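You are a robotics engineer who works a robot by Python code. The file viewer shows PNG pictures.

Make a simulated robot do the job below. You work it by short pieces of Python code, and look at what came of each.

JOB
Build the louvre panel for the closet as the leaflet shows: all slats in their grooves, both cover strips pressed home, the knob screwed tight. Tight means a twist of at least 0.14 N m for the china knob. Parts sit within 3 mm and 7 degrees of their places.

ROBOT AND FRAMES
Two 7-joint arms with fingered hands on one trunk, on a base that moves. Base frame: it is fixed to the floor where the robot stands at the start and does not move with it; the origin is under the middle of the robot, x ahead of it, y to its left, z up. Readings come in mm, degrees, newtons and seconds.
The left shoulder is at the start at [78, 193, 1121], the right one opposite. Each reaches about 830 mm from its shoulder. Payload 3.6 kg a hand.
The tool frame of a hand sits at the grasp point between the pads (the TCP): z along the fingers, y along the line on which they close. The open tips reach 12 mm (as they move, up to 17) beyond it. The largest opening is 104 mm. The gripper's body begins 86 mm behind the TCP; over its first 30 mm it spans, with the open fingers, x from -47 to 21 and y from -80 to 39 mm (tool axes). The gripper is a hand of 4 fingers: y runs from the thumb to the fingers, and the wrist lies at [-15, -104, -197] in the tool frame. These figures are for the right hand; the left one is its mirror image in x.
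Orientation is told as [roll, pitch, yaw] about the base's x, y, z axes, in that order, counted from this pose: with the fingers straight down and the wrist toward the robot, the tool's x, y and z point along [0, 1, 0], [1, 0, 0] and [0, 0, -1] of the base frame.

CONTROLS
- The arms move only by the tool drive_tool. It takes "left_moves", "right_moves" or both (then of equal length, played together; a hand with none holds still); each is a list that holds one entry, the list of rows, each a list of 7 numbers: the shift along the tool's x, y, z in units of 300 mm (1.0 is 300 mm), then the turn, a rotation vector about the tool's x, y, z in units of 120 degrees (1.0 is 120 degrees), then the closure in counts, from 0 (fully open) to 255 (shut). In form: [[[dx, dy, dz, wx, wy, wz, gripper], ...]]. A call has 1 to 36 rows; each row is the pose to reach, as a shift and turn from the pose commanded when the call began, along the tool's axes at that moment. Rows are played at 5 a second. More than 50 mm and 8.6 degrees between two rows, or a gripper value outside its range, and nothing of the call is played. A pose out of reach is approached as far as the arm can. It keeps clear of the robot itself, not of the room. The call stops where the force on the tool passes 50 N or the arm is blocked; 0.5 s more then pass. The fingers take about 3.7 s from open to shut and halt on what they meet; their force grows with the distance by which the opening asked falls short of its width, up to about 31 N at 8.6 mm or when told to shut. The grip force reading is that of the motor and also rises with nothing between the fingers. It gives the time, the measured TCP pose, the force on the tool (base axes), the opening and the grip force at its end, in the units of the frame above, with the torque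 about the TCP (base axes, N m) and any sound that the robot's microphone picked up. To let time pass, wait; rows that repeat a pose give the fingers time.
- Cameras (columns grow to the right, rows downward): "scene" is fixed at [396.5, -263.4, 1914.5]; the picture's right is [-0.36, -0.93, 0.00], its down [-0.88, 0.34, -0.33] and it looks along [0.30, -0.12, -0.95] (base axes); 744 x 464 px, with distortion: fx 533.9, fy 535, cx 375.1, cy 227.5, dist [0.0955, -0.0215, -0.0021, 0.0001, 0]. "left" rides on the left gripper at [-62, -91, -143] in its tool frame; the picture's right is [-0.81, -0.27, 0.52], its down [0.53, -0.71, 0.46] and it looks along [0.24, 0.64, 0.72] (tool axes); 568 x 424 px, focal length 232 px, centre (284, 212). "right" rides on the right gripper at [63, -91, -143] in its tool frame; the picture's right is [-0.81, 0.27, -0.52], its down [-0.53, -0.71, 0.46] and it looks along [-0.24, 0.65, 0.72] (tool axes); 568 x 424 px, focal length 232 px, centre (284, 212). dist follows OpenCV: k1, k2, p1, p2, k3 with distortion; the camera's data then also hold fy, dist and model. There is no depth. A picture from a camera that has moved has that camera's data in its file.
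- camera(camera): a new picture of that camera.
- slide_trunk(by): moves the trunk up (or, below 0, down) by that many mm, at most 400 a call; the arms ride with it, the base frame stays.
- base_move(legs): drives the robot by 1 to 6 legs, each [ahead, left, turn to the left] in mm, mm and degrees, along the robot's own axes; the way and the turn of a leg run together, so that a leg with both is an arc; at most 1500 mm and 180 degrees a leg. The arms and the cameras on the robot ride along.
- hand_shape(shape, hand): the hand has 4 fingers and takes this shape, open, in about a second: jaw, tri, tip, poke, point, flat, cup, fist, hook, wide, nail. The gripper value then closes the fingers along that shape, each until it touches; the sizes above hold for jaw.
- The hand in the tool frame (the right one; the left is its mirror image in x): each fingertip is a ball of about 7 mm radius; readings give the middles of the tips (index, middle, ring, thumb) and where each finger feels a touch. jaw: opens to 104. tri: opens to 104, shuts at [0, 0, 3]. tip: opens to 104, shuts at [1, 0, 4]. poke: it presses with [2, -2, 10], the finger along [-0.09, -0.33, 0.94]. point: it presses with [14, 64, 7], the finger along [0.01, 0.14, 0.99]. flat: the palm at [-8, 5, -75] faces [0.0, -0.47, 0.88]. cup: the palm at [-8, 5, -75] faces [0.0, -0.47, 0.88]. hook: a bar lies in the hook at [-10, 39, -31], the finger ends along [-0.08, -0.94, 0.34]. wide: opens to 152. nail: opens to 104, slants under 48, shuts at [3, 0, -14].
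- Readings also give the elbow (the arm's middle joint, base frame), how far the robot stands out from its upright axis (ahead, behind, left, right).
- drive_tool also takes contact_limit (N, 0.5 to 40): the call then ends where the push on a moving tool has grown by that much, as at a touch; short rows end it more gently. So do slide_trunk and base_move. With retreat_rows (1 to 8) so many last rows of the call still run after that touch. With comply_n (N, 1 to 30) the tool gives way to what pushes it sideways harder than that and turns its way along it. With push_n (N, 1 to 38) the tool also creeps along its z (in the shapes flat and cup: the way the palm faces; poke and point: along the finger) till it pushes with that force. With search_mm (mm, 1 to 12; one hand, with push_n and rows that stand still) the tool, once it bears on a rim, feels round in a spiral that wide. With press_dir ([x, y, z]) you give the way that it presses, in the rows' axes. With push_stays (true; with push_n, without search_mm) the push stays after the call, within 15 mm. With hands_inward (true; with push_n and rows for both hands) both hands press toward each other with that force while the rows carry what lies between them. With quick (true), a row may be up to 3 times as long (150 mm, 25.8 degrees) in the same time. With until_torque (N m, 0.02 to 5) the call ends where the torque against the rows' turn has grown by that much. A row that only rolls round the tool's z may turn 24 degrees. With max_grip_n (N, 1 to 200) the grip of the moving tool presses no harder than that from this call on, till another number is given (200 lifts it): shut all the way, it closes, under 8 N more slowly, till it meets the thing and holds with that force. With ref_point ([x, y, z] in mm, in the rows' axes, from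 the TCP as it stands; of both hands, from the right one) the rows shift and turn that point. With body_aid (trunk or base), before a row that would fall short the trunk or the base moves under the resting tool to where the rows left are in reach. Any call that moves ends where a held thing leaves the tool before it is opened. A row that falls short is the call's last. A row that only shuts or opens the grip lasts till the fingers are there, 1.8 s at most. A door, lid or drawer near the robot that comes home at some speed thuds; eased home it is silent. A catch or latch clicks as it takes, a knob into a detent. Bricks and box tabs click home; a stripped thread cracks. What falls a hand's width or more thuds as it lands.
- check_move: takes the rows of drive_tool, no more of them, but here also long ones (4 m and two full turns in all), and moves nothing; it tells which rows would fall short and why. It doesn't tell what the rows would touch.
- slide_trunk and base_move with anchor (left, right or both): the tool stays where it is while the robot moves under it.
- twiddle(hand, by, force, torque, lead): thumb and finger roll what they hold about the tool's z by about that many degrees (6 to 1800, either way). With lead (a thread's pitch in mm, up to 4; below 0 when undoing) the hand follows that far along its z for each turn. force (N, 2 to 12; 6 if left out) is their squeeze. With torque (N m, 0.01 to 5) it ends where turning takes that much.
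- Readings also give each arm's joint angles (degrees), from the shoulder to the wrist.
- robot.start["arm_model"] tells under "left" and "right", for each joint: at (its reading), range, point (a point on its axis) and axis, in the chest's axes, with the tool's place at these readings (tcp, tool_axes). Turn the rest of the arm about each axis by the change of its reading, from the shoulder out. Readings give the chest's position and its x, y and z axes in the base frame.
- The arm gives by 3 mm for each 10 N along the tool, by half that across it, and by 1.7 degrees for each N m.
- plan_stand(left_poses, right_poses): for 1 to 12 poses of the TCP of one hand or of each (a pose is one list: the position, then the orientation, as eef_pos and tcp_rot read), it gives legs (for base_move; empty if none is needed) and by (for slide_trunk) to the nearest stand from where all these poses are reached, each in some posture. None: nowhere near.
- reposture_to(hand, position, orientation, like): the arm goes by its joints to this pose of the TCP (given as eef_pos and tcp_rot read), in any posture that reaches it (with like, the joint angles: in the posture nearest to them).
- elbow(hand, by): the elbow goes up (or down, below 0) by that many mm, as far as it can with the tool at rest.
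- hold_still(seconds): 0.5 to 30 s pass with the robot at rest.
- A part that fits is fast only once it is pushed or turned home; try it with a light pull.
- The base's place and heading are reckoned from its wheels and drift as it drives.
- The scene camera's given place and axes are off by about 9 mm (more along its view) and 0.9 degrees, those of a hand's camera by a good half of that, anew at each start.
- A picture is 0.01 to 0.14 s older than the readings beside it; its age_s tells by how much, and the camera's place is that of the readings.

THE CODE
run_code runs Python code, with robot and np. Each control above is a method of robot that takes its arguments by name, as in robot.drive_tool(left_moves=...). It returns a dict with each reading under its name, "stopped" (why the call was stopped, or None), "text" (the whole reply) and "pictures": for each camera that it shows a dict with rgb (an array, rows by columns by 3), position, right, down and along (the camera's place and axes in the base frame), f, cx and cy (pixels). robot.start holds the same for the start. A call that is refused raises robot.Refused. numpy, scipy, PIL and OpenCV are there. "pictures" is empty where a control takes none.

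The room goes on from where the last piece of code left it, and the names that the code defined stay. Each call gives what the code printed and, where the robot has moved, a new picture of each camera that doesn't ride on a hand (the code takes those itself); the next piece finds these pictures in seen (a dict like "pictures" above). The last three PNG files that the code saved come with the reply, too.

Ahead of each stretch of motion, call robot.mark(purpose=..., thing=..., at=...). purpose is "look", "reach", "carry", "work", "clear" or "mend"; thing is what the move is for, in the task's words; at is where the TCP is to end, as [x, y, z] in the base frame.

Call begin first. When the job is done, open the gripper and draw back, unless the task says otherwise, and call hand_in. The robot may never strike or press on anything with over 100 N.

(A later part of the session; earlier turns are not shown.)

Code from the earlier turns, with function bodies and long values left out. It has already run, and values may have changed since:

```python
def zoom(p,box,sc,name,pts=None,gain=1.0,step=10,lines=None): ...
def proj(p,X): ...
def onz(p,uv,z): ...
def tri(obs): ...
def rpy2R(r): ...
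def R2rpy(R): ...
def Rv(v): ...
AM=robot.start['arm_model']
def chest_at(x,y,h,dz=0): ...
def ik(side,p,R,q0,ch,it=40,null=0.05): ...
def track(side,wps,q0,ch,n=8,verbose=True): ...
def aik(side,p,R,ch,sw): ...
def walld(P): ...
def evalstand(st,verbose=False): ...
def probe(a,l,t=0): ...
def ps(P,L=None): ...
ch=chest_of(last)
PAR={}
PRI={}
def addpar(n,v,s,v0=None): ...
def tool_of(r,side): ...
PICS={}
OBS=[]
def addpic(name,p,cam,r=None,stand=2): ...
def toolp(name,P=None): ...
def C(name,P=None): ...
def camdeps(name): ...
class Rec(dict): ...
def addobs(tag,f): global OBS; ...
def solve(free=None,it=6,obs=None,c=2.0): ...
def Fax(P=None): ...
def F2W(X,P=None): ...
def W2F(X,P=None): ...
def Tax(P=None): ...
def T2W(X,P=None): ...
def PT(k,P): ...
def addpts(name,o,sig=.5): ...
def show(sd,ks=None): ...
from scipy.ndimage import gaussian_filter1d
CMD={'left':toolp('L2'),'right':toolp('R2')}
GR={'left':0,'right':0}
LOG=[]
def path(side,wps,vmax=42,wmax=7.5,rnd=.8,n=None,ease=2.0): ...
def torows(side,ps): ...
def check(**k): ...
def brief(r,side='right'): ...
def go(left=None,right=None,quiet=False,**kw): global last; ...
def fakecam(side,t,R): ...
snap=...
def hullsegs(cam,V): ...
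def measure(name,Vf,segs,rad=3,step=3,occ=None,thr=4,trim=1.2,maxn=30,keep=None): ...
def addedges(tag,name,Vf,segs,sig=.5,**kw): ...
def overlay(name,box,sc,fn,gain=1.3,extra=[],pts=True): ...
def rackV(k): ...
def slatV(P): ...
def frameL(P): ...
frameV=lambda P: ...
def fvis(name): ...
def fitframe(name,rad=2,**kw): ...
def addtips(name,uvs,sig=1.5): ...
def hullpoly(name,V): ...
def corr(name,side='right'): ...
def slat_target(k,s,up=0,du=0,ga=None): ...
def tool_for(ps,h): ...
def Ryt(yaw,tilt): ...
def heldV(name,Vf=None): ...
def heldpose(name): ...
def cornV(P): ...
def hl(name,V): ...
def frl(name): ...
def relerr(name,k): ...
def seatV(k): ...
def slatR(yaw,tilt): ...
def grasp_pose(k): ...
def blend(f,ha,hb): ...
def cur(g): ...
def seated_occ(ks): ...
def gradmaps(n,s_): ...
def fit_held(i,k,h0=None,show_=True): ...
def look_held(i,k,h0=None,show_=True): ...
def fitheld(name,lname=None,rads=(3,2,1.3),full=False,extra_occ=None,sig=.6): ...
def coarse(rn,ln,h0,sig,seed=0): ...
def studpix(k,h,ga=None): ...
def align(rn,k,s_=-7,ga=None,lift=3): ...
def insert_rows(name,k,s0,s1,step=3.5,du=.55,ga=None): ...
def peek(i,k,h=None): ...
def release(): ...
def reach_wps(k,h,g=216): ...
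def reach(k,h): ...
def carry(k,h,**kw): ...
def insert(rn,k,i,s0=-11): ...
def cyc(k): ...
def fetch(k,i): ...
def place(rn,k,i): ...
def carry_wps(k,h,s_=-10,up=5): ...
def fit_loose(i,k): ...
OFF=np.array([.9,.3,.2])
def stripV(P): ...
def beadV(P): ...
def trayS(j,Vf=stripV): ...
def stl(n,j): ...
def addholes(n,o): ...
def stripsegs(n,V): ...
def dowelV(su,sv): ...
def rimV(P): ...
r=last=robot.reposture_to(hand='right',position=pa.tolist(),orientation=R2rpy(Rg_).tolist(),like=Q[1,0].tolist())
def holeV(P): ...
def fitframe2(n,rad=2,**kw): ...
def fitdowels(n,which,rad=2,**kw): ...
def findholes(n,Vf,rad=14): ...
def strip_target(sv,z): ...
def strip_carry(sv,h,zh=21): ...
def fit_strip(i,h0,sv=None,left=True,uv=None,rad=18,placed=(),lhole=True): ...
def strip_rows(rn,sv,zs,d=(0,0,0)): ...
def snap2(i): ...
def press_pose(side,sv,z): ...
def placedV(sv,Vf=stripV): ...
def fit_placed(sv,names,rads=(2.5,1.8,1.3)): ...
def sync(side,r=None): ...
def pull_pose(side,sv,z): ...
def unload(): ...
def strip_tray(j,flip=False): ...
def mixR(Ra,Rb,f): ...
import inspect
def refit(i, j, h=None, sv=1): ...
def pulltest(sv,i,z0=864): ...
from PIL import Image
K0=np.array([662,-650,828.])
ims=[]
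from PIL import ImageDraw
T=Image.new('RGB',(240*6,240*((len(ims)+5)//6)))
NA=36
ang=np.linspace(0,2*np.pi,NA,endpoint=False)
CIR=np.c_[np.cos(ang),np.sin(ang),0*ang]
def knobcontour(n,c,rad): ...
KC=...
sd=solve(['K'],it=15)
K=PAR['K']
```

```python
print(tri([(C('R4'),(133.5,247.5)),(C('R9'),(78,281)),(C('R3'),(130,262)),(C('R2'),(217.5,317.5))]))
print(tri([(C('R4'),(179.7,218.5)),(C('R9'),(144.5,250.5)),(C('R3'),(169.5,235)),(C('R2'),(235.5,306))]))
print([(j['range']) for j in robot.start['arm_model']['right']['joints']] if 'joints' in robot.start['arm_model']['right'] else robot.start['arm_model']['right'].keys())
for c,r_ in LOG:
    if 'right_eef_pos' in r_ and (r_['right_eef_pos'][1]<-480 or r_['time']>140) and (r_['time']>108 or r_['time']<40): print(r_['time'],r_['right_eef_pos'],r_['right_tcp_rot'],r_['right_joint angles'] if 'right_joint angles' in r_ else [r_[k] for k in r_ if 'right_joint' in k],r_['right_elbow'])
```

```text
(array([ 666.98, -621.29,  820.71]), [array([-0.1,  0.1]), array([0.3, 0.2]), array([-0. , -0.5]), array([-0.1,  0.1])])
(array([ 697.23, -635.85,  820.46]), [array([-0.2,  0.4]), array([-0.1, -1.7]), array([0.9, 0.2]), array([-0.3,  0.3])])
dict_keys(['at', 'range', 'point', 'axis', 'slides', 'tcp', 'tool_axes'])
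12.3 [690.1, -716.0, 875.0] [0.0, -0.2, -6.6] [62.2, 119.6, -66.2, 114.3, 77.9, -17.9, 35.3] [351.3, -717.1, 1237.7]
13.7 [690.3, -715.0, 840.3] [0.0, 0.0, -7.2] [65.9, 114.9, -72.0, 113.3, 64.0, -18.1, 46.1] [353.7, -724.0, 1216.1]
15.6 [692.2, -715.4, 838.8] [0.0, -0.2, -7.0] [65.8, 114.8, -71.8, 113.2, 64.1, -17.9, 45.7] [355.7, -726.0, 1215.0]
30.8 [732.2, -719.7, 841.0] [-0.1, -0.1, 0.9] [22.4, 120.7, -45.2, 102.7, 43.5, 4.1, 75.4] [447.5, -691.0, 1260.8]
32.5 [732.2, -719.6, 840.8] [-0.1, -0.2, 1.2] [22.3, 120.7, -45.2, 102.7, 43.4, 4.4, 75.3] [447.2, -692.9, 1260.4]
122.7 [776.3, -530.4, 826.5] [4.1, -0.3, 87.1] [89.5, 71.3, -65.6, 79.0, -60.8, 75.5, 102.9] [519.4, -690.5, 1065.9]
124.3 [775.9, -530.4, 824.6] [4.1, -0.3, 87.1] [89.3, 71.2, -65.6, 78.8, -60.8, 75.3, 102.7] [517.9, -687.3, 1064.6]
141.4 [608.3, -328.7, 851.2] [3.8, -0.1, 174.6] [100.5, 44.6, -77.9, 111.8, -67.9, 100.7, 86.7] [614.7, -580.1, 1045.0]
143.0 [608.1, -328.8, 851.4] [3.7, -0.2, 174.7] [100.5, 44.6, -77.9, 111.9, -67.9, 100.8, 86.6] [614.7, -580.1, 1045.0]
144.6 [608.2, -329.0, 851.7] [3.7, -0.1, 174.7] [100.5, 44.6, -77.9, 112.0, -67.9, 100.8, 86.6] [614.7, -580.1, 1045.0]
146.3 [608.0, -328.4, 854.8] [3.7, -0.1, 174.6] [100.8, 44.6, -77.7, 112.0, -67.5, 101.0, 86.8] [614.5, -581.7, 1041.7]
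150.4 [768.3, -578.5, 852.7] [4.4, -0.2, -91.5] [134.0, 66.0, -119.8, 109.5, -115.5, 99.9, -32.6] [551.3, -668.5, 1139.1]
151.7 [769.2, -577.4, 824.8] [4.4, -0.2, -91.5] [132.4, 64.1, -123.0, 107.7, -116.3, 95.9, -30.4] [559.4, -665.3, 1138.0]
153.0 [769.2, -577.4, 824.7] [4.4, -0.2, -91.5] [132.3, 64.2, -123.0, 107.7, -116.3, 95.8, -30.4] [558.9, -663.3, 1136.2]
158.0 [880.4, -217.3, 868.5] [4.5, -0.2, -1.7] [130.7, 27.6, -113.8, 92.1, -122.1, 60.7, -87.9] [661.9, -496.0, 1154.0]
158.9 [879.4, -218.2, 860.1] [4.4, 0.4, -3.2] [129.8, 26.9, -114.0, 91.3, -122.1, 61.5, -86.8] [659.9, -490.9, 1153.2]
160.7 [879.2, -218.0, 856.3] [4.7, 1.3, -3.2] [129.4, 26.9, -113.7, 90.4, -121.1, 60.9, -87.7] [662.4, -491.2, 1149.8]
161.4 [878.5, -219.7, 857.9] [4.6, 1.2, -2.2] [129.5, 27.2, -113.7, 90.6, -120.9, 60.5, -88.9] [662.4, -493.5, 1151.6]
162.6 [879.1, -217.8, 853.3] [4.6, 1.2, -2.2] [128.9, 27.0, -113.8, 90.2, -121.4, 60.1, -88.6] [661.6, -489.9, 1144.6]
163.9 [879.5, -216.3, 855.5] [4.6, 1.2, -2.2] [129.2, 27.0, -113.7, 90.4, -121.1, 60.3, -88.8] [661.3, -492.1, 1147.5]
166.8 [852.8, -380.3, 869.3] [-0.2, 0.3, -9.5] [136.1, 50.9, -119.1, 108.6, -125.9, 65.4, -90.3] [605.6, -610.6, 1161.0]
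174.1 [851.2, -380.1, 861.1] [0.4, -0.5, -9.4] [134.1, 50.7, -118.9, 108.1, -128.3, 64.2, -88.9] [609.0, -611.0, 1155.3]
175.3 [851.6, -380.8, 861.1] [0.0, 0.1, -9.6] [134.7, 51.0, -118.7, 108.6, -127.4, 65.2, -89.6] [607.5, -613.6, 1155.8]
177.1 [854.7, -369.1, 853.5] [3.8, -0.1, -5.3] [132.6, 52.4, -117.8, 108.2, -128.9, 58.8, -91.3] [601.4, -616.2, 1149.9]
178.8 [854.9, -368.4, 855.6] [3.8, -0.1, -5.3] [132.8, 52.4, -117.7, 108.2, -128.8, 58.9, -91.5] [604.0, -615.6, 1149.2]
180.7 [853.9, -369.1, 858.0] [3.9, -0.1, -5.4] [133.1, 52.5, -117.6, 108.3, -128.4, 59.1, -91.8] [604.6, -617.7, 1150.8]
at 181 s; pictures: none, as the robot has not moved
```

```python
print(AM['right']['range'],ch[0],last['chest position'])
sws=np.arange(0,171,5.)
KP=np.array([664.3,-650,835.]);SP=F2W([166.1,0,32])
for nm,p in (('knob',KP),('stud',SP)):
    print(nm)
    for yaw in range(-120,181,20):
        o=aik('right',p,rpy2R([0,0,yaw]),ch,sws)
        if o is None: print(yaw,None);continue
        Q,M,El,d=o;m=M[1].min(1);k=m.argmax();ok=sws[m>8]
        print(yaw,round(d),'best sw',sws[k],round(m[k]),Q[1][k].round(),El[k].round(),'ok',ok[[0,-1]] if len(ok) else None,'at sw100',Q[1][20].round(),El[20].round())
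o=aik('right',*CMD['right'],ch,sws);k=np.linalg.norm(o[2]-last['right_elbow'],axis=1).argmin();print(sws[k],o[0][1][k])
```

```text
[[-66.0, 170.0], [-23.0, 147.0], [-147.0, 147.0], [2.0, 144.0], [-164.0, 164.0], [-115.0, 115.0], [-172.0, 172.0]] [ 304.6 -240.7 1130.9] [305.7, -238.7, 1130.6]
knob
-120 380 best sw 105.0 9 [ 144.   80. -132.  113. -105.  106.  -17.] [ 484. -713. 1131.] ok [105. 105.] at sw100 [ 121.   82. -106.  113. -108.  110.  -19.] [ 478. -715. 1111.]
-100 345 best sw 100.0 9 [ 125.   87. -111.  121. -120.  106.  -34.] [ 455. -724. 1112.] ok [100. 100.] at sw100 [ 125.   87. -111.  121. -120.  106.  -34.] [ 455. -724. 1112.]
-80 315 best sw 95.0 13 [ -16.   84.   31.  128. -133.  102.  -54.] [ 416. -733. 1091.] ok [90. 95.] at sw100 [ -66.   87.   78.  128. -131.   98.  -51.] [ 423. -733. 1113.]
-60 295 best sw 70.0 11 [   0.   60.   28.  133. -151.  103.  -93.] [ 352. -709.  983.] ok [65. 95.] at sw100 [ -61.   80.   72.  133. -139.   86.  -70.] [ 381. -740. 1112.]
-40 289 best sw 55.0 10 [   3.   45.   37.  134. -153.   94. -127.] [ 317. -669.  925.] ok [50. 95.] at sw100 [ -60.   72.   71.  134. -143.   71.  -91.] [ 338. -740. 1112.]
-20 301 best sw 45.0 13 [   6.   36.   44.  131. -143.   89. -157.] [ 307. -638.  893.] ok [40. 95.] at sw100 [ -60.   66.   71.  131. -137.   54. -116.] [ 305. -737. 1113.]
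0 326 best sw 90.0 16 [ -43.   60.   63.  126. -119.   49. -156.] [ 280. -727. 1070.] ok [10. 95.] at sw100 [ -59.   63.   72.  126. -119.   41. -149.] [ 290. -734. 1113.]
20 359 best sw 35.0 18 [  15.   34.   52.  118. -118.   94.  154.] [ 336. -627.  880.] ok [20. 65.] at sw100 [-59.  64.  73. 118. -92.  38. 169.] [ 295. -735. 1112.]
40 394 best sw 85.0 34 [-32.  63.  59. 110. -80.  58. 138.] [ 305. -729. 1053.] ok [ 30. 100.] at sw100 [-58.  67.  73. 110. -69.  45. 134.] [ 315. -738. 1111.]
60 428 best sw 80.0 43 [-19.  66.  51. 101. -73.  72. 117.] [ 336. -729. 1037.] ok [ 40. 100.] at sw100 [-56.  73.  72. 101. -58.  58. 109.] [ 346. -740. 1109.]
80 457 best sw 90.0 38 [-24.  76.  49.  93. -61.  77.  95.] [ 375. -737. 1073.] ok [ 50. 100.] at sw100 [-53.  80.  69.  93. -53.  71.  91.] [ 382. -739. 1107.]
100 479 best sw 95.0 29 [-12.  83.  33.  86. -57.  86.  77.] [ 414. -734. 1089.] ok [ 65. 100.] at sw100 [-37.  86.  54.  86. -54.  83.  75.] [ 417. -734. 1105.]
120 491 best sw 100.0 22 [ 82.  87. -65.  82. -57.  93.  61.] [ 449. -726. 1104.] ok [ 80. 105.] at sw100 [ 82.  87. -65.  82. -57.  93.  61.] [ 449. -726. 1104.]
140 494 best sw 105.0 17 [ 130.   82. -117.   81.  -59.   98.   46.] [ 478. -716. 1118.] ok [ 95. 110.] at sw100 [107.  83. -89.  81. -62. 101.  47.] [ 474. -717. 1103.]
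160 487 best sw 110.0 15 [ 141.   77. -132.   83.  -63.  100.   31.] [ 499. -706. 1133.] ok [100. 110.] at sw100 [112.  80. -95.  83. -70. 107.  34.] [ 490. -710. 1104.]
180 471 best sw 110.0 12 [ 141.   75. -131.   88.  -72.  103.   19.] [ 507. -701. 1137.] ok [105. 110.] at sw100 [115.  78. -98.  88. -78. 110.  21.] [ 498. -706. 1106.]
stud
-120 447 best sw 125.0 17 [ 143.   25. -130.   95.  -66.   96.    7.] [ 650. -490. 1208.] ok [110. 130.] at sw100 [ 124.   33. -103.   95.  -81.  114.   13.] [ 653. -524. 1128.]
-100 417 best sw 125.0 17 [ 144.   26. -130.  104.  -76.   95.   -3.] [ 647. -492. 1217.] ok [110. 135.] at sw100 [ 125.   34. -104.  104.  -90.  115.   -1.] [ 652. -529. 1130.]
-80 382 best sw 120.0 19 [ 143.   30. -126.  112.  -90.   96.  -13.] [ 644. -512. 1208.] ok [110. 130.] at sw100 [ 126.   37. -105.  112. -101.  113.  -15.] [ 647. -541. 1133.]
-60 346 best sw 120.0 19 [ 145.   33. -128.  121. -102.   92.  -25.] [ 636. -530. 1214.] ok [105. 130.] at sw100 [ 126.   41. -106.  121. -112.  110.  -31.] [ 638. -561. 1134.]
-40 313 best sw 105.0 15 [ 133.   45. -114.  129. -120.   99.  -45.] [ 625. -583. 1157.] ok [ 95. 125.] at sw100 [ 127.   46. -107.  129. -122.  103.  -48.] [ 623. -589. 1135.]
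-20 289 best sw 85.0 10 [ 105.   55.  -84.  134. -137.  102.  -76.] [ 590. -629. 1068.] ok [ 80. 120.] at sw100 [ 128.   54. -109.  134. -131.   92.  -66.] [ 600. -622. 1136.]
0 279 best sw 50.0 8 [  59.   43.  -28.  136. -152.  106. -124.] [ 521. -604.  922.] ok None at sw100 [ 130.   62. -112.  136. -135.   77.  -87.] [ 570. -655. 1136.]
20 286 best sw 30.0 9 [  48.   29.   -7.  135. -149.  105. -161.] [ 487. -553.  865.] ok [ 30. 110.] at sw100 [ 133.   68. -114.  135. -132.   60. -110.] [ 542. -678. 1136.]
40 309 best sw 70.0 14 [  64.   64.  -34.  130. -121.   70. -157.] [ 504. -677. 1004.] ok [ 60. 110.] at sw100 [ 134.   72. -116.  130. -118.   46. -141.] [ 526. -690. 1135.]
60 341 best sw 25.0 10 [  51.   27.    2.  122. -123.  105.  159.] [ 500. -547.  870.] ok [25. 30.] at sw100 [ 134.   72. -114.  122.  -94.   40. -180.] [ 525. -690. 1134.]
80 377 best sw 100.0 28 [ 131.   69. -111.  114.  -70.   45.  144.] [ 539. -681. 1133.] ok [ 30. 110.] at sw100 [ 131.   69. -111.  114.  -70.   45.  144.] [ 539. -681. 1133.]
100 412 best sw 75.0 39 [ 87.  61. -55. 105. -75.  75. 126.] [ 550. -658. 1036.] ok [ 40. 115.] at sw100 [ 128.   64. -108.  105.  -57.   56.  117.] [ 562. -663. 1131.]
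120 443 best sw 95.0 43 [120.  58. -97.  97. -55.  72. 100.] [ 585. -641. 1111.] ok [ 50. 120.] at sw100 [ 126.   58. -106.   97.  -51.   69.   98.] [ 587. -639. 1128.]
140 467 best sw 105.0 35 [ 130.   50. -112.   90.  -46.   79.   79.] [ 611. -607. 1142.] ok [ 65. 125.] at sw100 [ 125.   51. -104.   90.  -50.   82.   82.] [ 610. -610. 1126.]
160 482 best sw 110.0 28 [ 132.   43. -117.   85.  -46.   87.   62.] [ 630. -573. 1155.] ok [ 80. 125.] at sw100 [ 124.   45. -103.   85.  -53.   93.   67.] [ 628. -582. 1125.]
180 488 best sw 115.0 22 [ 135.   36. -121.   83.  -47.   93.   47.] [ 643. -542. 1168.] ok [ 95. 130.] at sw100 [ 124.   40. -103.   83.  -57.  102.   53.] [ 641. -557. 1124.]
110.0 [ 136.15   51.36 -121.86  108.26 -127.73   57.16  -90.06]
at 181 s; pictures: none, as the robot has not moved
```

```python
sws=np.arange(60,141,1.)
for yaw in (-100,-110,-120,-130,-140,-150):
  for nm,p in (('knob',KP),('knob+40',KP+[0,0,40]),('stud',SP),('stud+30',SP+[0,0,30])):
    Q,M,El,d=aik('right',p,rpy2R([0,0,yaw]),ch,sws);m=M[1].min(1);k=m.argmax();print(yaw,nm,sws[k],round(m[k]),Q[1][k].round(),El[k].round())
sw2=np.arange(0,141,2.)
for p,e in (((883,-17,940),(-14,0,-4)),((840,10,960),(-14,0,-4)),((820,20,960),(-14,0,5)),((800,30,970),(-14,0,10))):
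    Q,M,El,d=aik('left',p,rpy2R(e),ch,sw2);m=M[1].min(1);k=m.argmax();print(p,sw2[k],round(m[k]),Q[1][k].round(),El[k].round(),Q[1][40].round())
```

```text
-100 knob 102.0 11 [ 146.   86. -133.  121. -119.  104.  -33.] [ 458. -723. 1121.]
-100 knob+40 97.0 4 [ 160.   87. -139.  123. -116.  111.  -37.] [ 449. -726. 1123.]
-100 stud 123.0 19 [ 143.   26. -128.  104.  -78.   96.   -3.] [ 648. -496. 1210.]
-100 stud+30 125.0 18 [ 148.   26. -129.  104.  -74.   97.   -5.] [ 639. -496. 1234.]
-110 knob 104.0 10 [ 146.   82. -134.  117. -112.  105.  -25.] [ 473. -718. 1128.]
-110 knob+40 100.0 4 [ 160.   84. -140.  119. -109.  111.  -27.] [ 464. -721. 1135.]
-110 stud 124.0 18 [ 143.   26. -129.   99.  -72.   96.    2.] [ 649. -492. 1209.]
-110 stud+30 125.0 17 [ 147.   26. -129.  100.  -69.   98.    1.] [ 641. -494. 1230.]
-120 knob 106.0 10 [ 147.   80. -135.  113. -105.  105.  -17.] [ 485. -712. 1135.]
-120 knob+40 103.0 4 [ 161.   80. -143.  115. -102.  110.  -19.] [ 476. -715. 1147.]
-120 stud 124.0 18 [ 142.   26. -129.   95.  -67.   97.    7.] [ 650. -492. 1205.]
-120 stud+30 126.0 17 [ 147.   25. -130.   96.  -63.   98.    6.] [ 642. -491. 1229.]
-130 knob 108.0 10 [ 148.   77. -137.  109.  -98.  105.  -10.] [ 495. -707. 1140.]
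-130 knob+40 105.0 5 [ 159.   78. -142.  110.  -95.  110.  -12.] [ 486. -710. 1153.]
-130 stud 124.0 18 [ 141.   26. -129.   92.  -62.   97.   13.] [ 651. -493. 1202.]
-130 stud+30 126.0 16 [ 146.   26. -131.   93.  -58.   98.   12.] [ 644. -493. 1224.]
-140 knob 109.0 11 [ 147.   76. -136.  104.  -92.  104.   -4.] [ 502. -703. 1142.]
-140 knob+40 106.0 5 [ 157.   77. -141.  106.  -90.  110.   -5.] [ 493. -707. 1155.]
-140 stud 123.0 18 [ 140.   27. -128.   89.  -58.   97.   19.] [ 651. -498. 1195.]
-140 stud+30 125.0 16 [ 145.   27. -130.   89.  -54.   99.   18.] [ 644. -498. 1218.]
-150 knob 110.0 11 [ 146.   75. -136.  100.  -86.  104.    2.] [ 507. -701. 1143.]
-150 knob+40 107.0 5 [ 156.   76. -140.  101.  -84.  110.    2.] [ 497. -704. 1156.]
-150 stud 123.0 18 [ 140.   28. -129.   86.  -53.   96.   25.] [ 650. -504. 1193.]
-150 stud+30 124.0 17 [ 144.   28. -129.   87.  -51.   98.   24.] [ 645. -505. 1213.]
(883, -17, 940) 96.0 24 [ 127.   38.  -98.   77.  -91.   48. -148.] [ 517.  165. 1141.] [ 115.   38.  -77.   77. -102.   58. -150.]
(840, 10, 960) 96.0 26 [ 131.   47.  -99.   88.  -90.   49. -146.] [ 477.  199. 1155.] [ 115.   47.  -76.   88. -101.   61. -148.]
(820, 20, 960) 92.0 42 [ 128.   52.  -94.   97. -103.   55. -130.] [ 458.  214. 1142.] [ 114.   51.  -75.   97. -109.   64. -133.]
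(800, 30, 970) 72.0 41 [ 105.   52.  -61.  103. -115.   73. -128.] [ 449.  216. 1074.] [ 114.   55.  -74.  103. -112.   67. -126.]
at 181 s; pictures: none, as the robot has not moved
```

```python
RK=rpy2R([0,0,-140])
p0,R0=CMD['right'];l0,L0_=CMD['left']
over=np.array([664.3,-650,868.])-OFF
rr=path('right',[(p0+[0,0,32],R0,160,.5),(np.array([790,-470,895.]),rpy2R([0,0,-85]),120),(over,RK,80)])
ll=path('left',[(l0+[0,0,34],L0_,160,.5),(np.array([815,20,965.]),rpy2R([-14,0,4]),150)])
print(len(rr),len(ll));ll=ll+[ll[-1]]*(len(rr)-len(ll))
for w in rr:
    Q,M,El,d=aik('right',w[0],w[1],ch,sws);m=M[1].min(1);k=m.argmax();print(w[0],R2rpy(w[1])[2],sws[k],round(m[k]),Q[1][k].round(),El[k].round())
print(check(left=ll,right=rr))
```

```text
22 8
[ 853.81 -369.24  862.81] -5.51136738703685 103.0 35 [ 129.   54. -111.  108. -129.   62.  -94.] [ 599. -624. 1137.]
[ 853.21 -370.19  875.89] -6.257353780184617 96.0 35 [ 122.   56. -100.  109. -129.   68.  -99.] [ 595. -629. 1117.]
[ 850.47 -374.51  887.04] -9.667358556886734 91.0 34 [ 117.   56.  -91.  110. -130.   75.  -98.] [ 593. -631. 1104.]
[ 845.44 -382.45  890.38] -15.929987210562764 89.0 33 [ 115.   56.  -88.  111. -131.   81.  -94.] [ 593. -630. 1098.]
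[ 839.65 -391.6   891.11] -23.148062171712283 94.0 32 [ 122.   55.  -97.  112. -129.   83.  -84.] [ 597. -627. 1119.]
[ 833.78 -400.87  891.57] -30.461573847879645 102.0 32 [ 133.   53. -110.  112. -125.   83.  -74.] [ 601. -620. 1151.]
[ 827.91 -410.15  892.03] -37.778352572336594 106.0 30 [ 137.   51. -116.  112. -121.   85.  -66.] [ 604. -613. 1167.]
[ 822.03 -419.42  892.49] -45.09561394767639 108.0 28 [ 139.   50. -118.  112. -118.   87.  -60.] [ 606. -607. 1175.]
[ 816.16 -428.69  892.95] -52.41296271649828 110.0 25 [ 141.   48. -121.  111. -115.   90.  -54.] [ 608. -602. 1183.]
[ 810.29 -437.97  893.41] -59.72999517948173 112.0 23 [ 143.   47. -123.  110. -111.   92.  -48.] [ 610. -597. 1190.]
[ 804.41 -447.24  893.87] -67.04634047978803 114.0 21 [ 144.   46. -126.  108. -106.   93.  -43.] [ 611. -592. 1196.]
[ 798.4  -456.7   894.28] -74.36179336969816 115.0 20 [ 145.   45. -127.  107. -103.   95.  -38.] [ 612. -590. 1199.]
[ 791.03 -467.98  894.18] -81.67727619554356 116.0 18 [ 146.   45. -128.  105.  -99.   97.  -33.] [ 611. -590. 1201.]
[ 779.44 -484.93  892.52] -88.99580673329008 117.0 16 [ 147.   46. -131.  105.  -96.   98.  -28.] [ 606. -596. 1203.]
[ 763.84 -507.24  889.36] -96.31789129124807 116.0 15 [ 147.   50. -131.  106.  -94.  100.  -24.] [ 596. -612. 1199.]
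[ 747.09 -531.11  885.78] -103.64106041762778 115.0 14 [ 148.   54. -133.  107.  -93.  101.  -19.] [ 583. -629. 1194.]
[ 730.23 -555.12  882.16] -110.9643227323986 114.0 13 [ 149.   58. -134.  108.  -91.  102.  -15.] [ 569. -646. 1189.]
[ 713.38 -579.12  878.54] -118.28758729848816 112.0 11 [ 150.   63. -135.  108.  -91.  104.  -12.] [ 552. -664. 1180.]
[ 696.52 -603.13  874.92] -125.610914753549 111.0 9 [ 152.   67. -138.  108.  -90.  105.   -9.] [ 534. -679. 1174.]
[ 679.68 -627.12  871.3 ] -132.92887674346318 109.0 8 [ 154.   72. -139.  107.  -90.  107.   -7.] [ 514. -694. 1164.]
[ 667.42 -644.57  868.66] -138.25291746245148 107.0 6 [ 155.   76. -140.  106.  -90.  109.   -5.] [ 498. -704. 1155.]
[ 663.4 -650.3  867.8] -140.0 106.0 6 [ 155.   77. -139.  106.  -90.  109.   -5.] [ 493. -707. 1151.]
every row is in reach
left fingertips at the last pose, as now bent (base frame): [[833.0, 14.0, 962.0], [831.0, 30.0, 958.0], [827.0, 46.0, 957.0], [796.0, 17.0, 961.0]]
right fingertips at the last pose, as now bent (base frame): [[659.0, -663.0, 863.0], [646.0, -651.0, 863.0], [638.0, -637.0, 866.0], [676.0, -641.0, 864.0]]
at 181 s; pictures: scene
```

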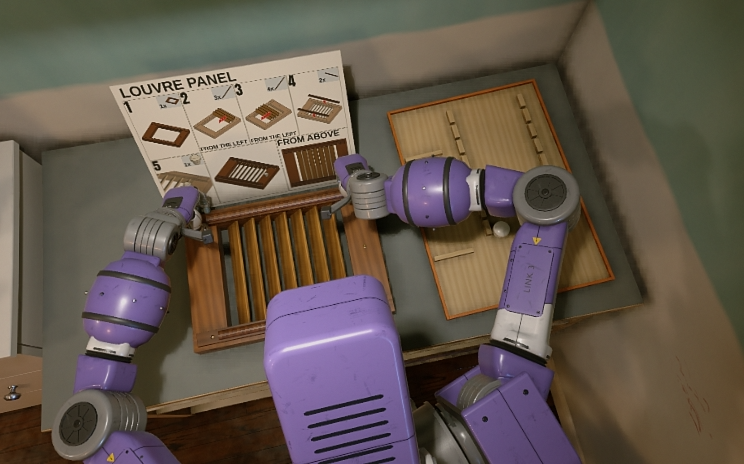

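```python
robot.mark(purpose='clear',thing='cover strip',at=p0.tolist())
r=go(left=[(l0,L0_,g) for g in (195,180,168)],right=[(p0+[0,0,z],R0,g) for z,g in ((.5,195),(1.5,180),(3,168))],quiet=True)
rr=path('right',[(p0+[0,0,32],R0,160,.5),(np.array([790,-470,895.]),rpy2R([0,0,-85]),100),(over,RK,20)])
ll=path('left',[(l0+[0,0,36],L0_,160,.5),(np.array([815,20,965.]),rpy2R([-14,0,4]),150)],n=14);ll=ll+[ll[-1]]*(len(rr)-len(ll))
robot.mark(purpose='reach',thing='knob',at=over.tolist())
r=go(left=ll,right=rr)
assert not r['stopped']
last=r=robot.hand_shape(shape='tip',hand='right');GR['right']=0;brief(r,'right')
snap2(52)
K=PAR['K'];n='R52'
ls=[proj(C(n),np.r_[CIR,CIR[:1]]*K[3]+K[:3]-[0,0,dz]) for dz in (0,7.5)]
c=proj(C(n),K[:3])[0].astype(int)
zoom(PICS[n]['p'],(c[0]-50,c[1]-50,c[0]+50,c[1]+50),9,'a.png',lines=ls,gain=1.3)
zoom(PICS[n]['p'],(0,0,568,424),2,'b.png',gain=1.2,step=50);zoom(PICS['L52']['p'],(0,0,568,424),2,'c.png',gain=1.2,step=50)
```

```text
left t 186.9 pos [813.7, 20.4, 963.4] cmd [815.  20. 965.] fk [813.24  18.82 964.99] rot [-14.0, -0.3, 4.1] cmd [-14.   0.   4.]
  F [0.2, 0.4, 0.5] M [0.0, -0.01, 0.0] w 41.7 gf 0.2 tips [[-6.2, 27.2, 4.3], [10.6, 28.0, 3.5], [28.0, 29.1, -0.4], [-0.5, -28.5, 3.9]] q [110.5, 51.5, -69.3, 99.0, -110.1, 66.4, -134.2] elbow [458.0, 212.5, 1089.5]
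  > left joints allow a turn about the tool's z of: [20.0, -130.0]
  > right joints allow a turn about the tool's z of: [200.0, -150.0]
right t 186.9 pos [664.9, -648.4, 867.3] cmd [ 663.4 -650.3  867.8] fk [ 663.62 -649.33  866.87] rot [-0.1, 0.2, -139.9] cmd [   0.    0. -140.]
  F [-0.5, -0.4, -0.3] M [0.02, 0.0, -0.01] w 95.2 gf 0.0 tips [[7.1, 54.7, 4.0], [-11.5, 54.6, 3.7], [-28.3, 55.2, 0.0], [0.3, -55.6, 3.1]] q [137.0, 79.9, -117.9, 105.9, -93.7, 113.8, -4.9] elbow [491.9, -712.5, 1125.2]
  > left joints allow a turn about the tool's z of: [20.0, -130.0]
  > right joints allow a turn about the tool's z of: [200.0, -150.0]
right t 187.8 pos [664.8, -648.5, 867.6] cmd [ 663.4 -650.3  867.8] fk [ 663.56 -649.83  867.09] rot [-0.1, 0.2, -139.9] cmd [   0.    0. -140.]
  F [-0.2, -0.4, 0.4] M [0.01, 0.03, 0.02] w 101.1 gf 0.1 tips [[0.3, 56.0, 2.9], [-9.5, -3.6, -41.8], [-25.3, -6.2, -53.4], [-0.1, -59.0, 1.9]] q [137.0, 79.9, -117.9, 105.9, -93.8, 113.9, -4.9] elbow [491.9, -712.5, 1125.2]
at 188 s; pictures: scene, a.png, b.png, c.png
```

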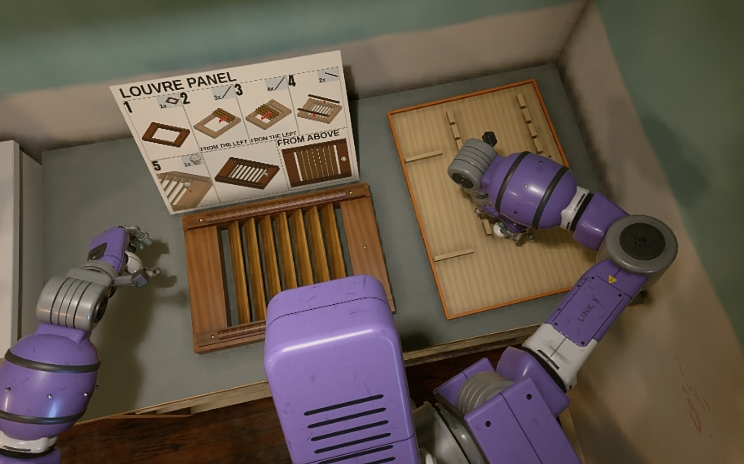

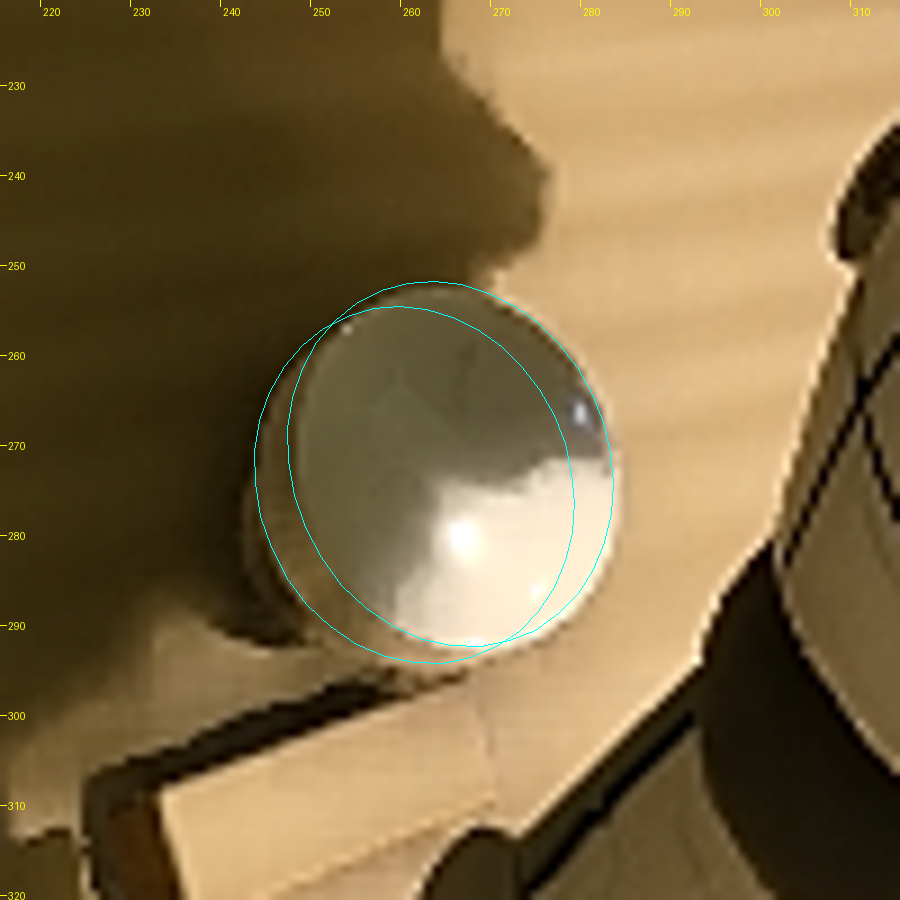

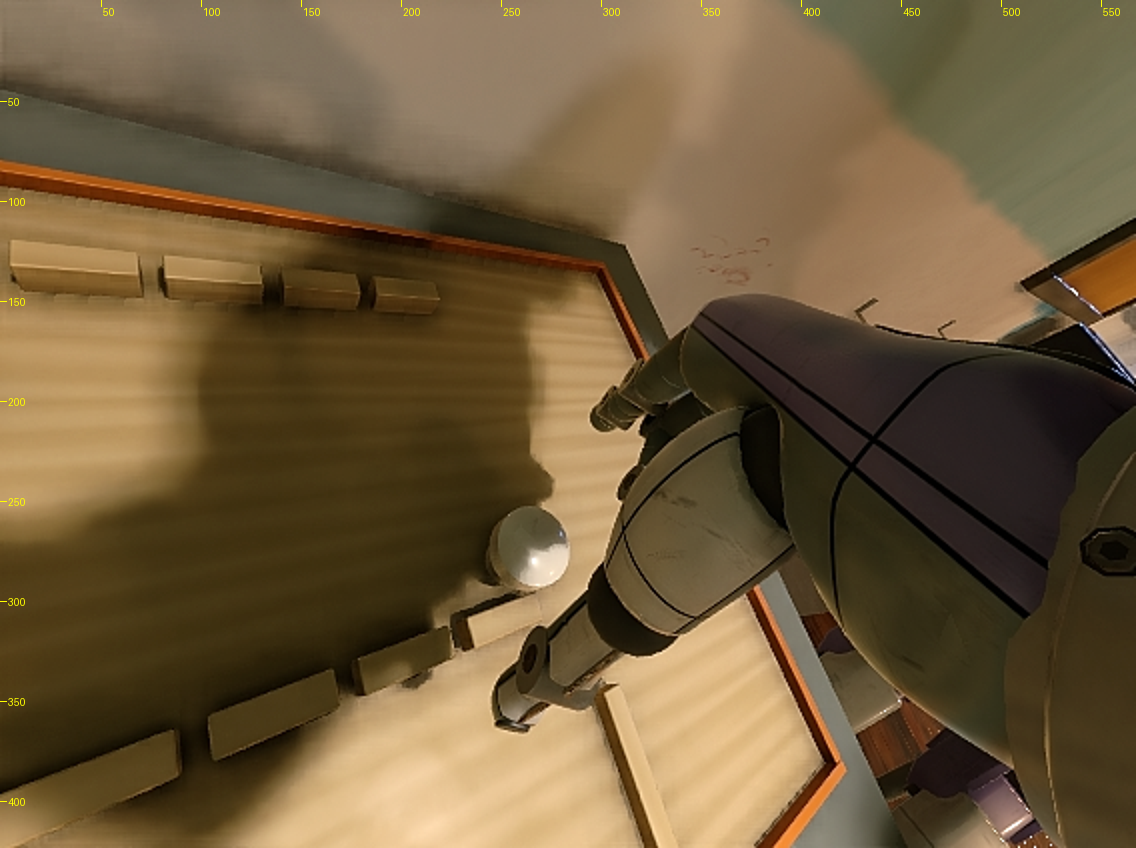

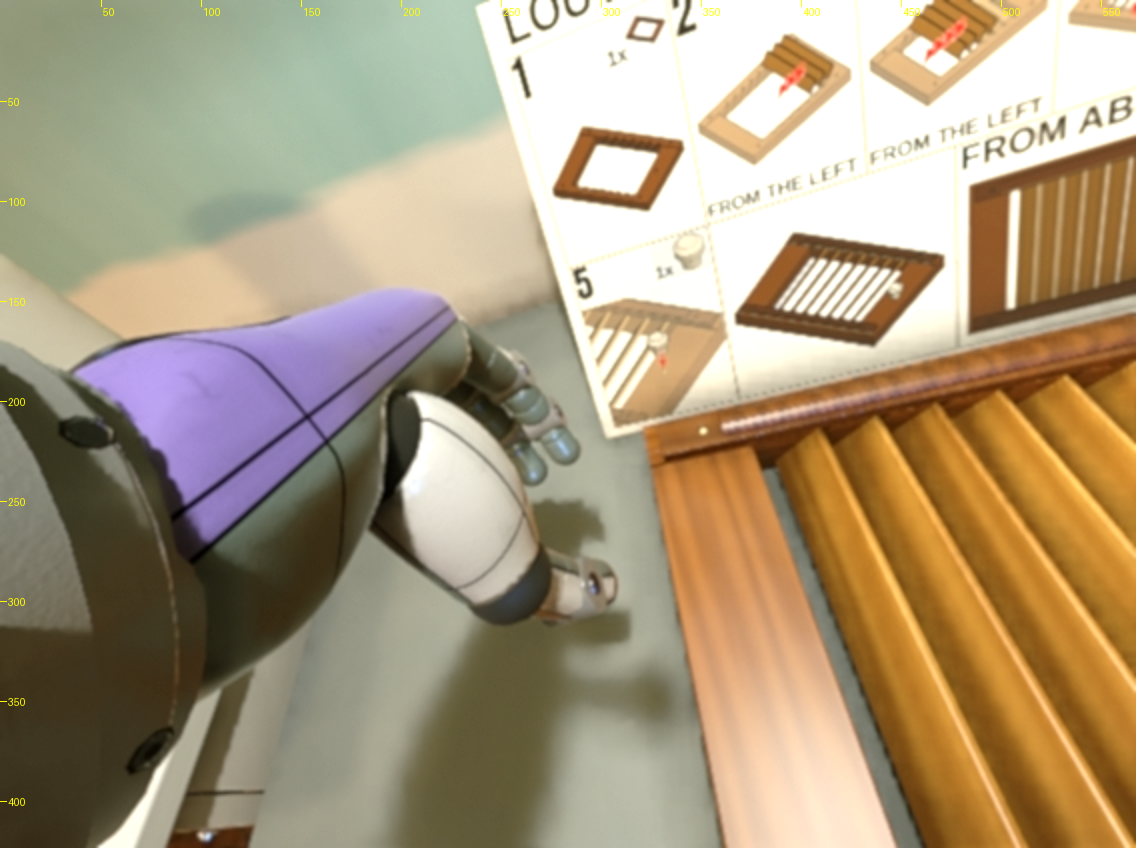

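```python
NA=24;ang=np.linspace(0,2*np.pi,NA,endpoint=False);CIR=np.c_[np.cos(ang),np.sin(ang),0*ang]/np.cos(np.pi/NA)**.5
addpar('Kd',[17,7,11,27.5],[1,2,3,3])   # rim radius, rim height, stem radius, rim top above the foot
PAR['K']=PAR['K'][:3].copy();PRI['K']=(PAR['K'].copy(),np.array([5,5,5.]))
OBS[:]=[o for o in OBS if not o['tag'].startswith('kn')]
def knobV(P):
    d=P['Kd'];return np.r_[CIR*d[0],CIR*d[0]-[0,0,d[1]],CIR*d[2]-[0,0,d[3]]]
trayK=lambda P:knobV(P)+P['K']
def knobsegs(n,Vf,foot=True):
    V=Vf(PAR);c=V[:NA].mean(0);ax=c-V[2*NA:].mean(0);ax/=np.linalg.norm(ax);v=C(n)['position']-c;h=v-ax*(v@ax);el=np.degrees(np.arctan2(v@ax,np.linalg.norm(h)));h/=np.linalg.norm(h);S=[]
    for k in range(NA):
        j=(k+1)%NA;m=(V[k]+V[j])/2-c;a=m@h/np.linalg.norm(m)
        if a>-.35 or el>62: S.append((k,j))
        if a>.45 and el<78: S.append((NA+k,NA+j))
        if foot and a>.75 and el<58: S.append((2*NA+k,2*NA+j))
    return S
addpar('bk',[697.2,-635.8,820.5],[3,3,3]);addpar('bk2',[667,-621.3,820.7],[3,3,3])
addobs('knb',lambda P:np.concatenate([proj(C(n,P),P['bk'])[0]-uv for n,uv in (('R4',(179.7,218.5)),('R52',(233.3,308.7)))]+[proj(C(n,P),P['bk2'])[0]-uv for n,uv in (('R4',(133.5,247.5)),('R9',(78,281)),('R3',(130,262)),('R52',(270.6,309.6)))])/.6)
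for rd in (2,1.5,1.2):
    for n in ('R3','R4','R9','R52','R2'): addedges('kn',n,trayK,knobsegs(n,trayK,False),rad=rd,trim=.1,sig=.6,thr=3)
    sd=solve(['K','Kd','e_R52','bk','bk2'],it=5)
show(sd);print(toolp('R52')[0],toolp('R52')[0]-CMD['right'][0])
overlay('R52',(215,222,315,322),9,'a.png',gain=1.6);overlay('R4',(125,205,235,315),8,'b.png',gain=1.2)
```

```text
K [ 664.1  -650.03  836.08] +- [0.06 0.03 0.22]
Kd [16.92  8.59 11.   27.5 ] +- [0.03 0.28 3.   3.  ]
e_R52 [-0.63 -0.8   0.22 -0.    0.    0.  ] +- [0.34 0.14 0.6  0.06 0.06 0.06]
bk [ 696.71 -636.01  822.01] +- [0.35 0.3  0.72]
bk2 [ 666.88 -621.3   821.03] +- [0.21 0.21 0.7 ]
[ 664.15 -650.19  867.39] [ 0.75  0.11 -0.41]
at 188 s; pictures: a.png, b.png
```

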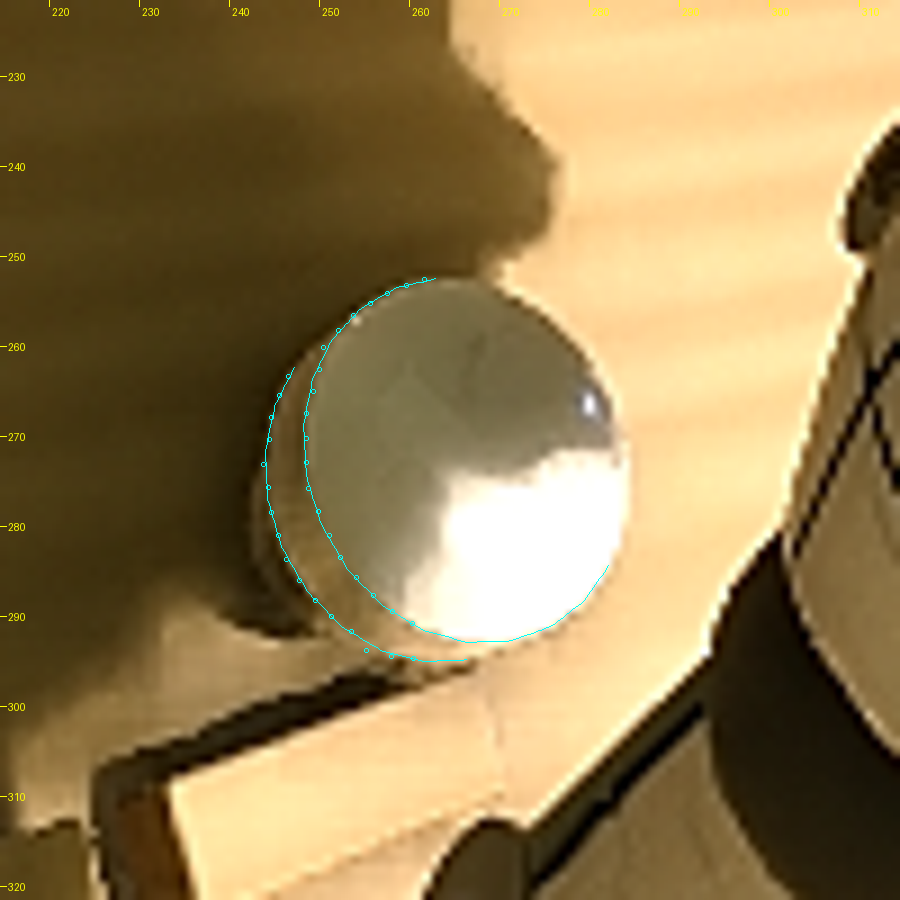

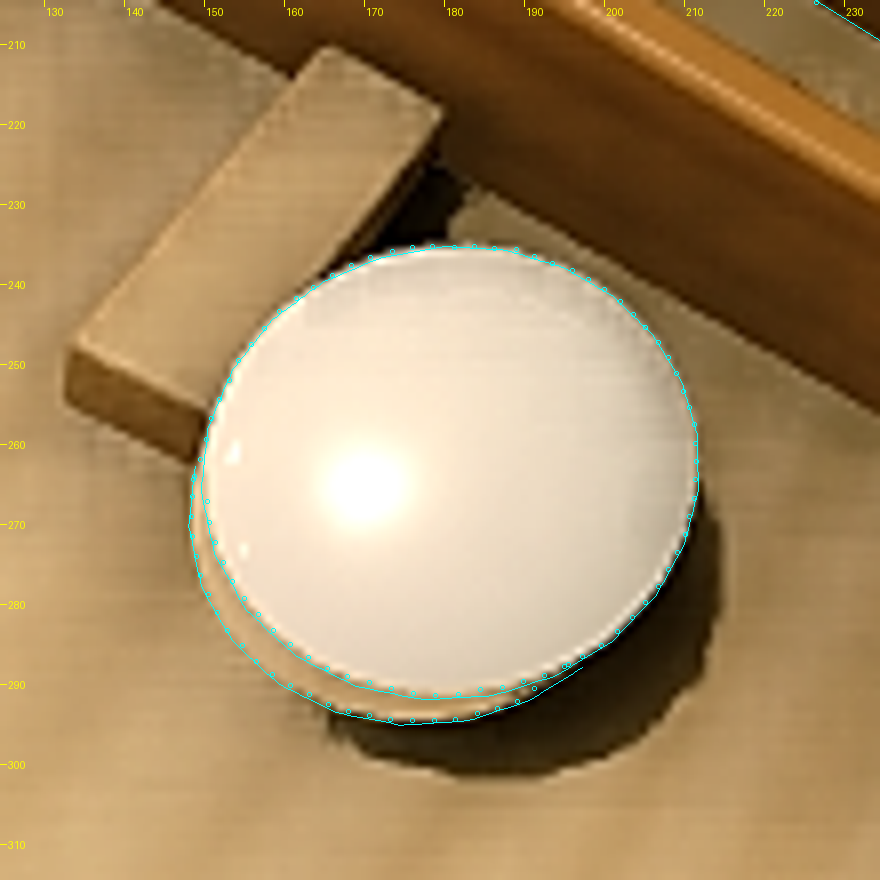

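```python
cf=corr('R52');Kc=PAR['K']-[0,0,PAR['Kd'][1]/2+.6]
pg,Rg=cf(Kc-RK@[.5,-.8,3.7],RK);print(pg,R2rpy(Rg))
rr=path('right',[(pg,Rg,125)],n=7)
robot.mark(purpose='reach',thing='knob',at=pg.tolist())
r=go(right=rr,contact_limit=6)
assert not r['stopped']
r=go(right=[(pg,Rg,255)],max_grip_n=10)
snap('R53');corr('R53');PICS['R53']['useocc']=False
n='R53';V=trayK(PAR);ls=[proj(C(n),np.r_[V[k*NA:(k+1)*NA],V[k*NA:k*NA+1]]) for k in range(3)]
zoom(PICS[n]['p'],(235,210,335,310),9,'a.png',lines=ls,gain=1.6);zoom(PICS[n]['p'],(235,210,335,310),9,'b.png',gain=2.2)
```

```text
[ 662.41 -650.27  835.29] [   0.05   -0.13 -140.14]
right t 189.9 pos [664.1, -649.7, 832.8] cmd [ 662.41 -650.27  835.29] fk [ 662.95 -650.95  834.06] rot [0.2, -0.2, -140.1] cmd [   0.05   -0.13 -140.14]
  F [0.5, -0.5, -0.1] M [0.02, -0.03, 0.01] w 78.0 gf 0.0 tips [[0.0, 52.1, 4.8], [-9.9, -3.7, -47.2], [-25.5, -7.3, -55.2], [0.5, -36.2, 2.5]] q [132.4, 78.5, -119.2, 104.3, -95.2, 108.6, -4.0] elbow [495.3, -706.3, 1124.6]
  > right joints allow a turn about the tool's z of: [200.0, -150.0]
right t 193.4 pos [663.9, -650.0, 833.1] cmd [ 662.41 -650.27  835.29] fk [ 662.67 -651.15  834.24] rot [0.2, -0.2, -140.1] cmd [   0.05   -0.13 -140.14]
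  F [0.2, -1.3, 1.0] M [-0.02, 0.02, 0.01] w 23.1 gf 10.1 tips [[2.2, 9.4, 4.8], [-8.8, -2.1, -51.9], [-25.0, -6.9, -61.1], [-0.1, -33.5, 3.5]] q [132.4, 78.5, -119.2, 104.3, -95.2, 108.7, -4.0] elbow [495.3, -706.3, 1124.6]
  > left_mean force: [0.08, -0.08, -0.07]
  > right_mean force: [-0.36, -0.53, 0.11]
  > right_touch: [[2.2, 6.8, 4.9], -, -, [0.2, -27.6, 2.7]]
  > right joints allow a turn about the tool's z of: [200.0, -150.0]
at 193 s; pictures: scene, a.png, b.png
```

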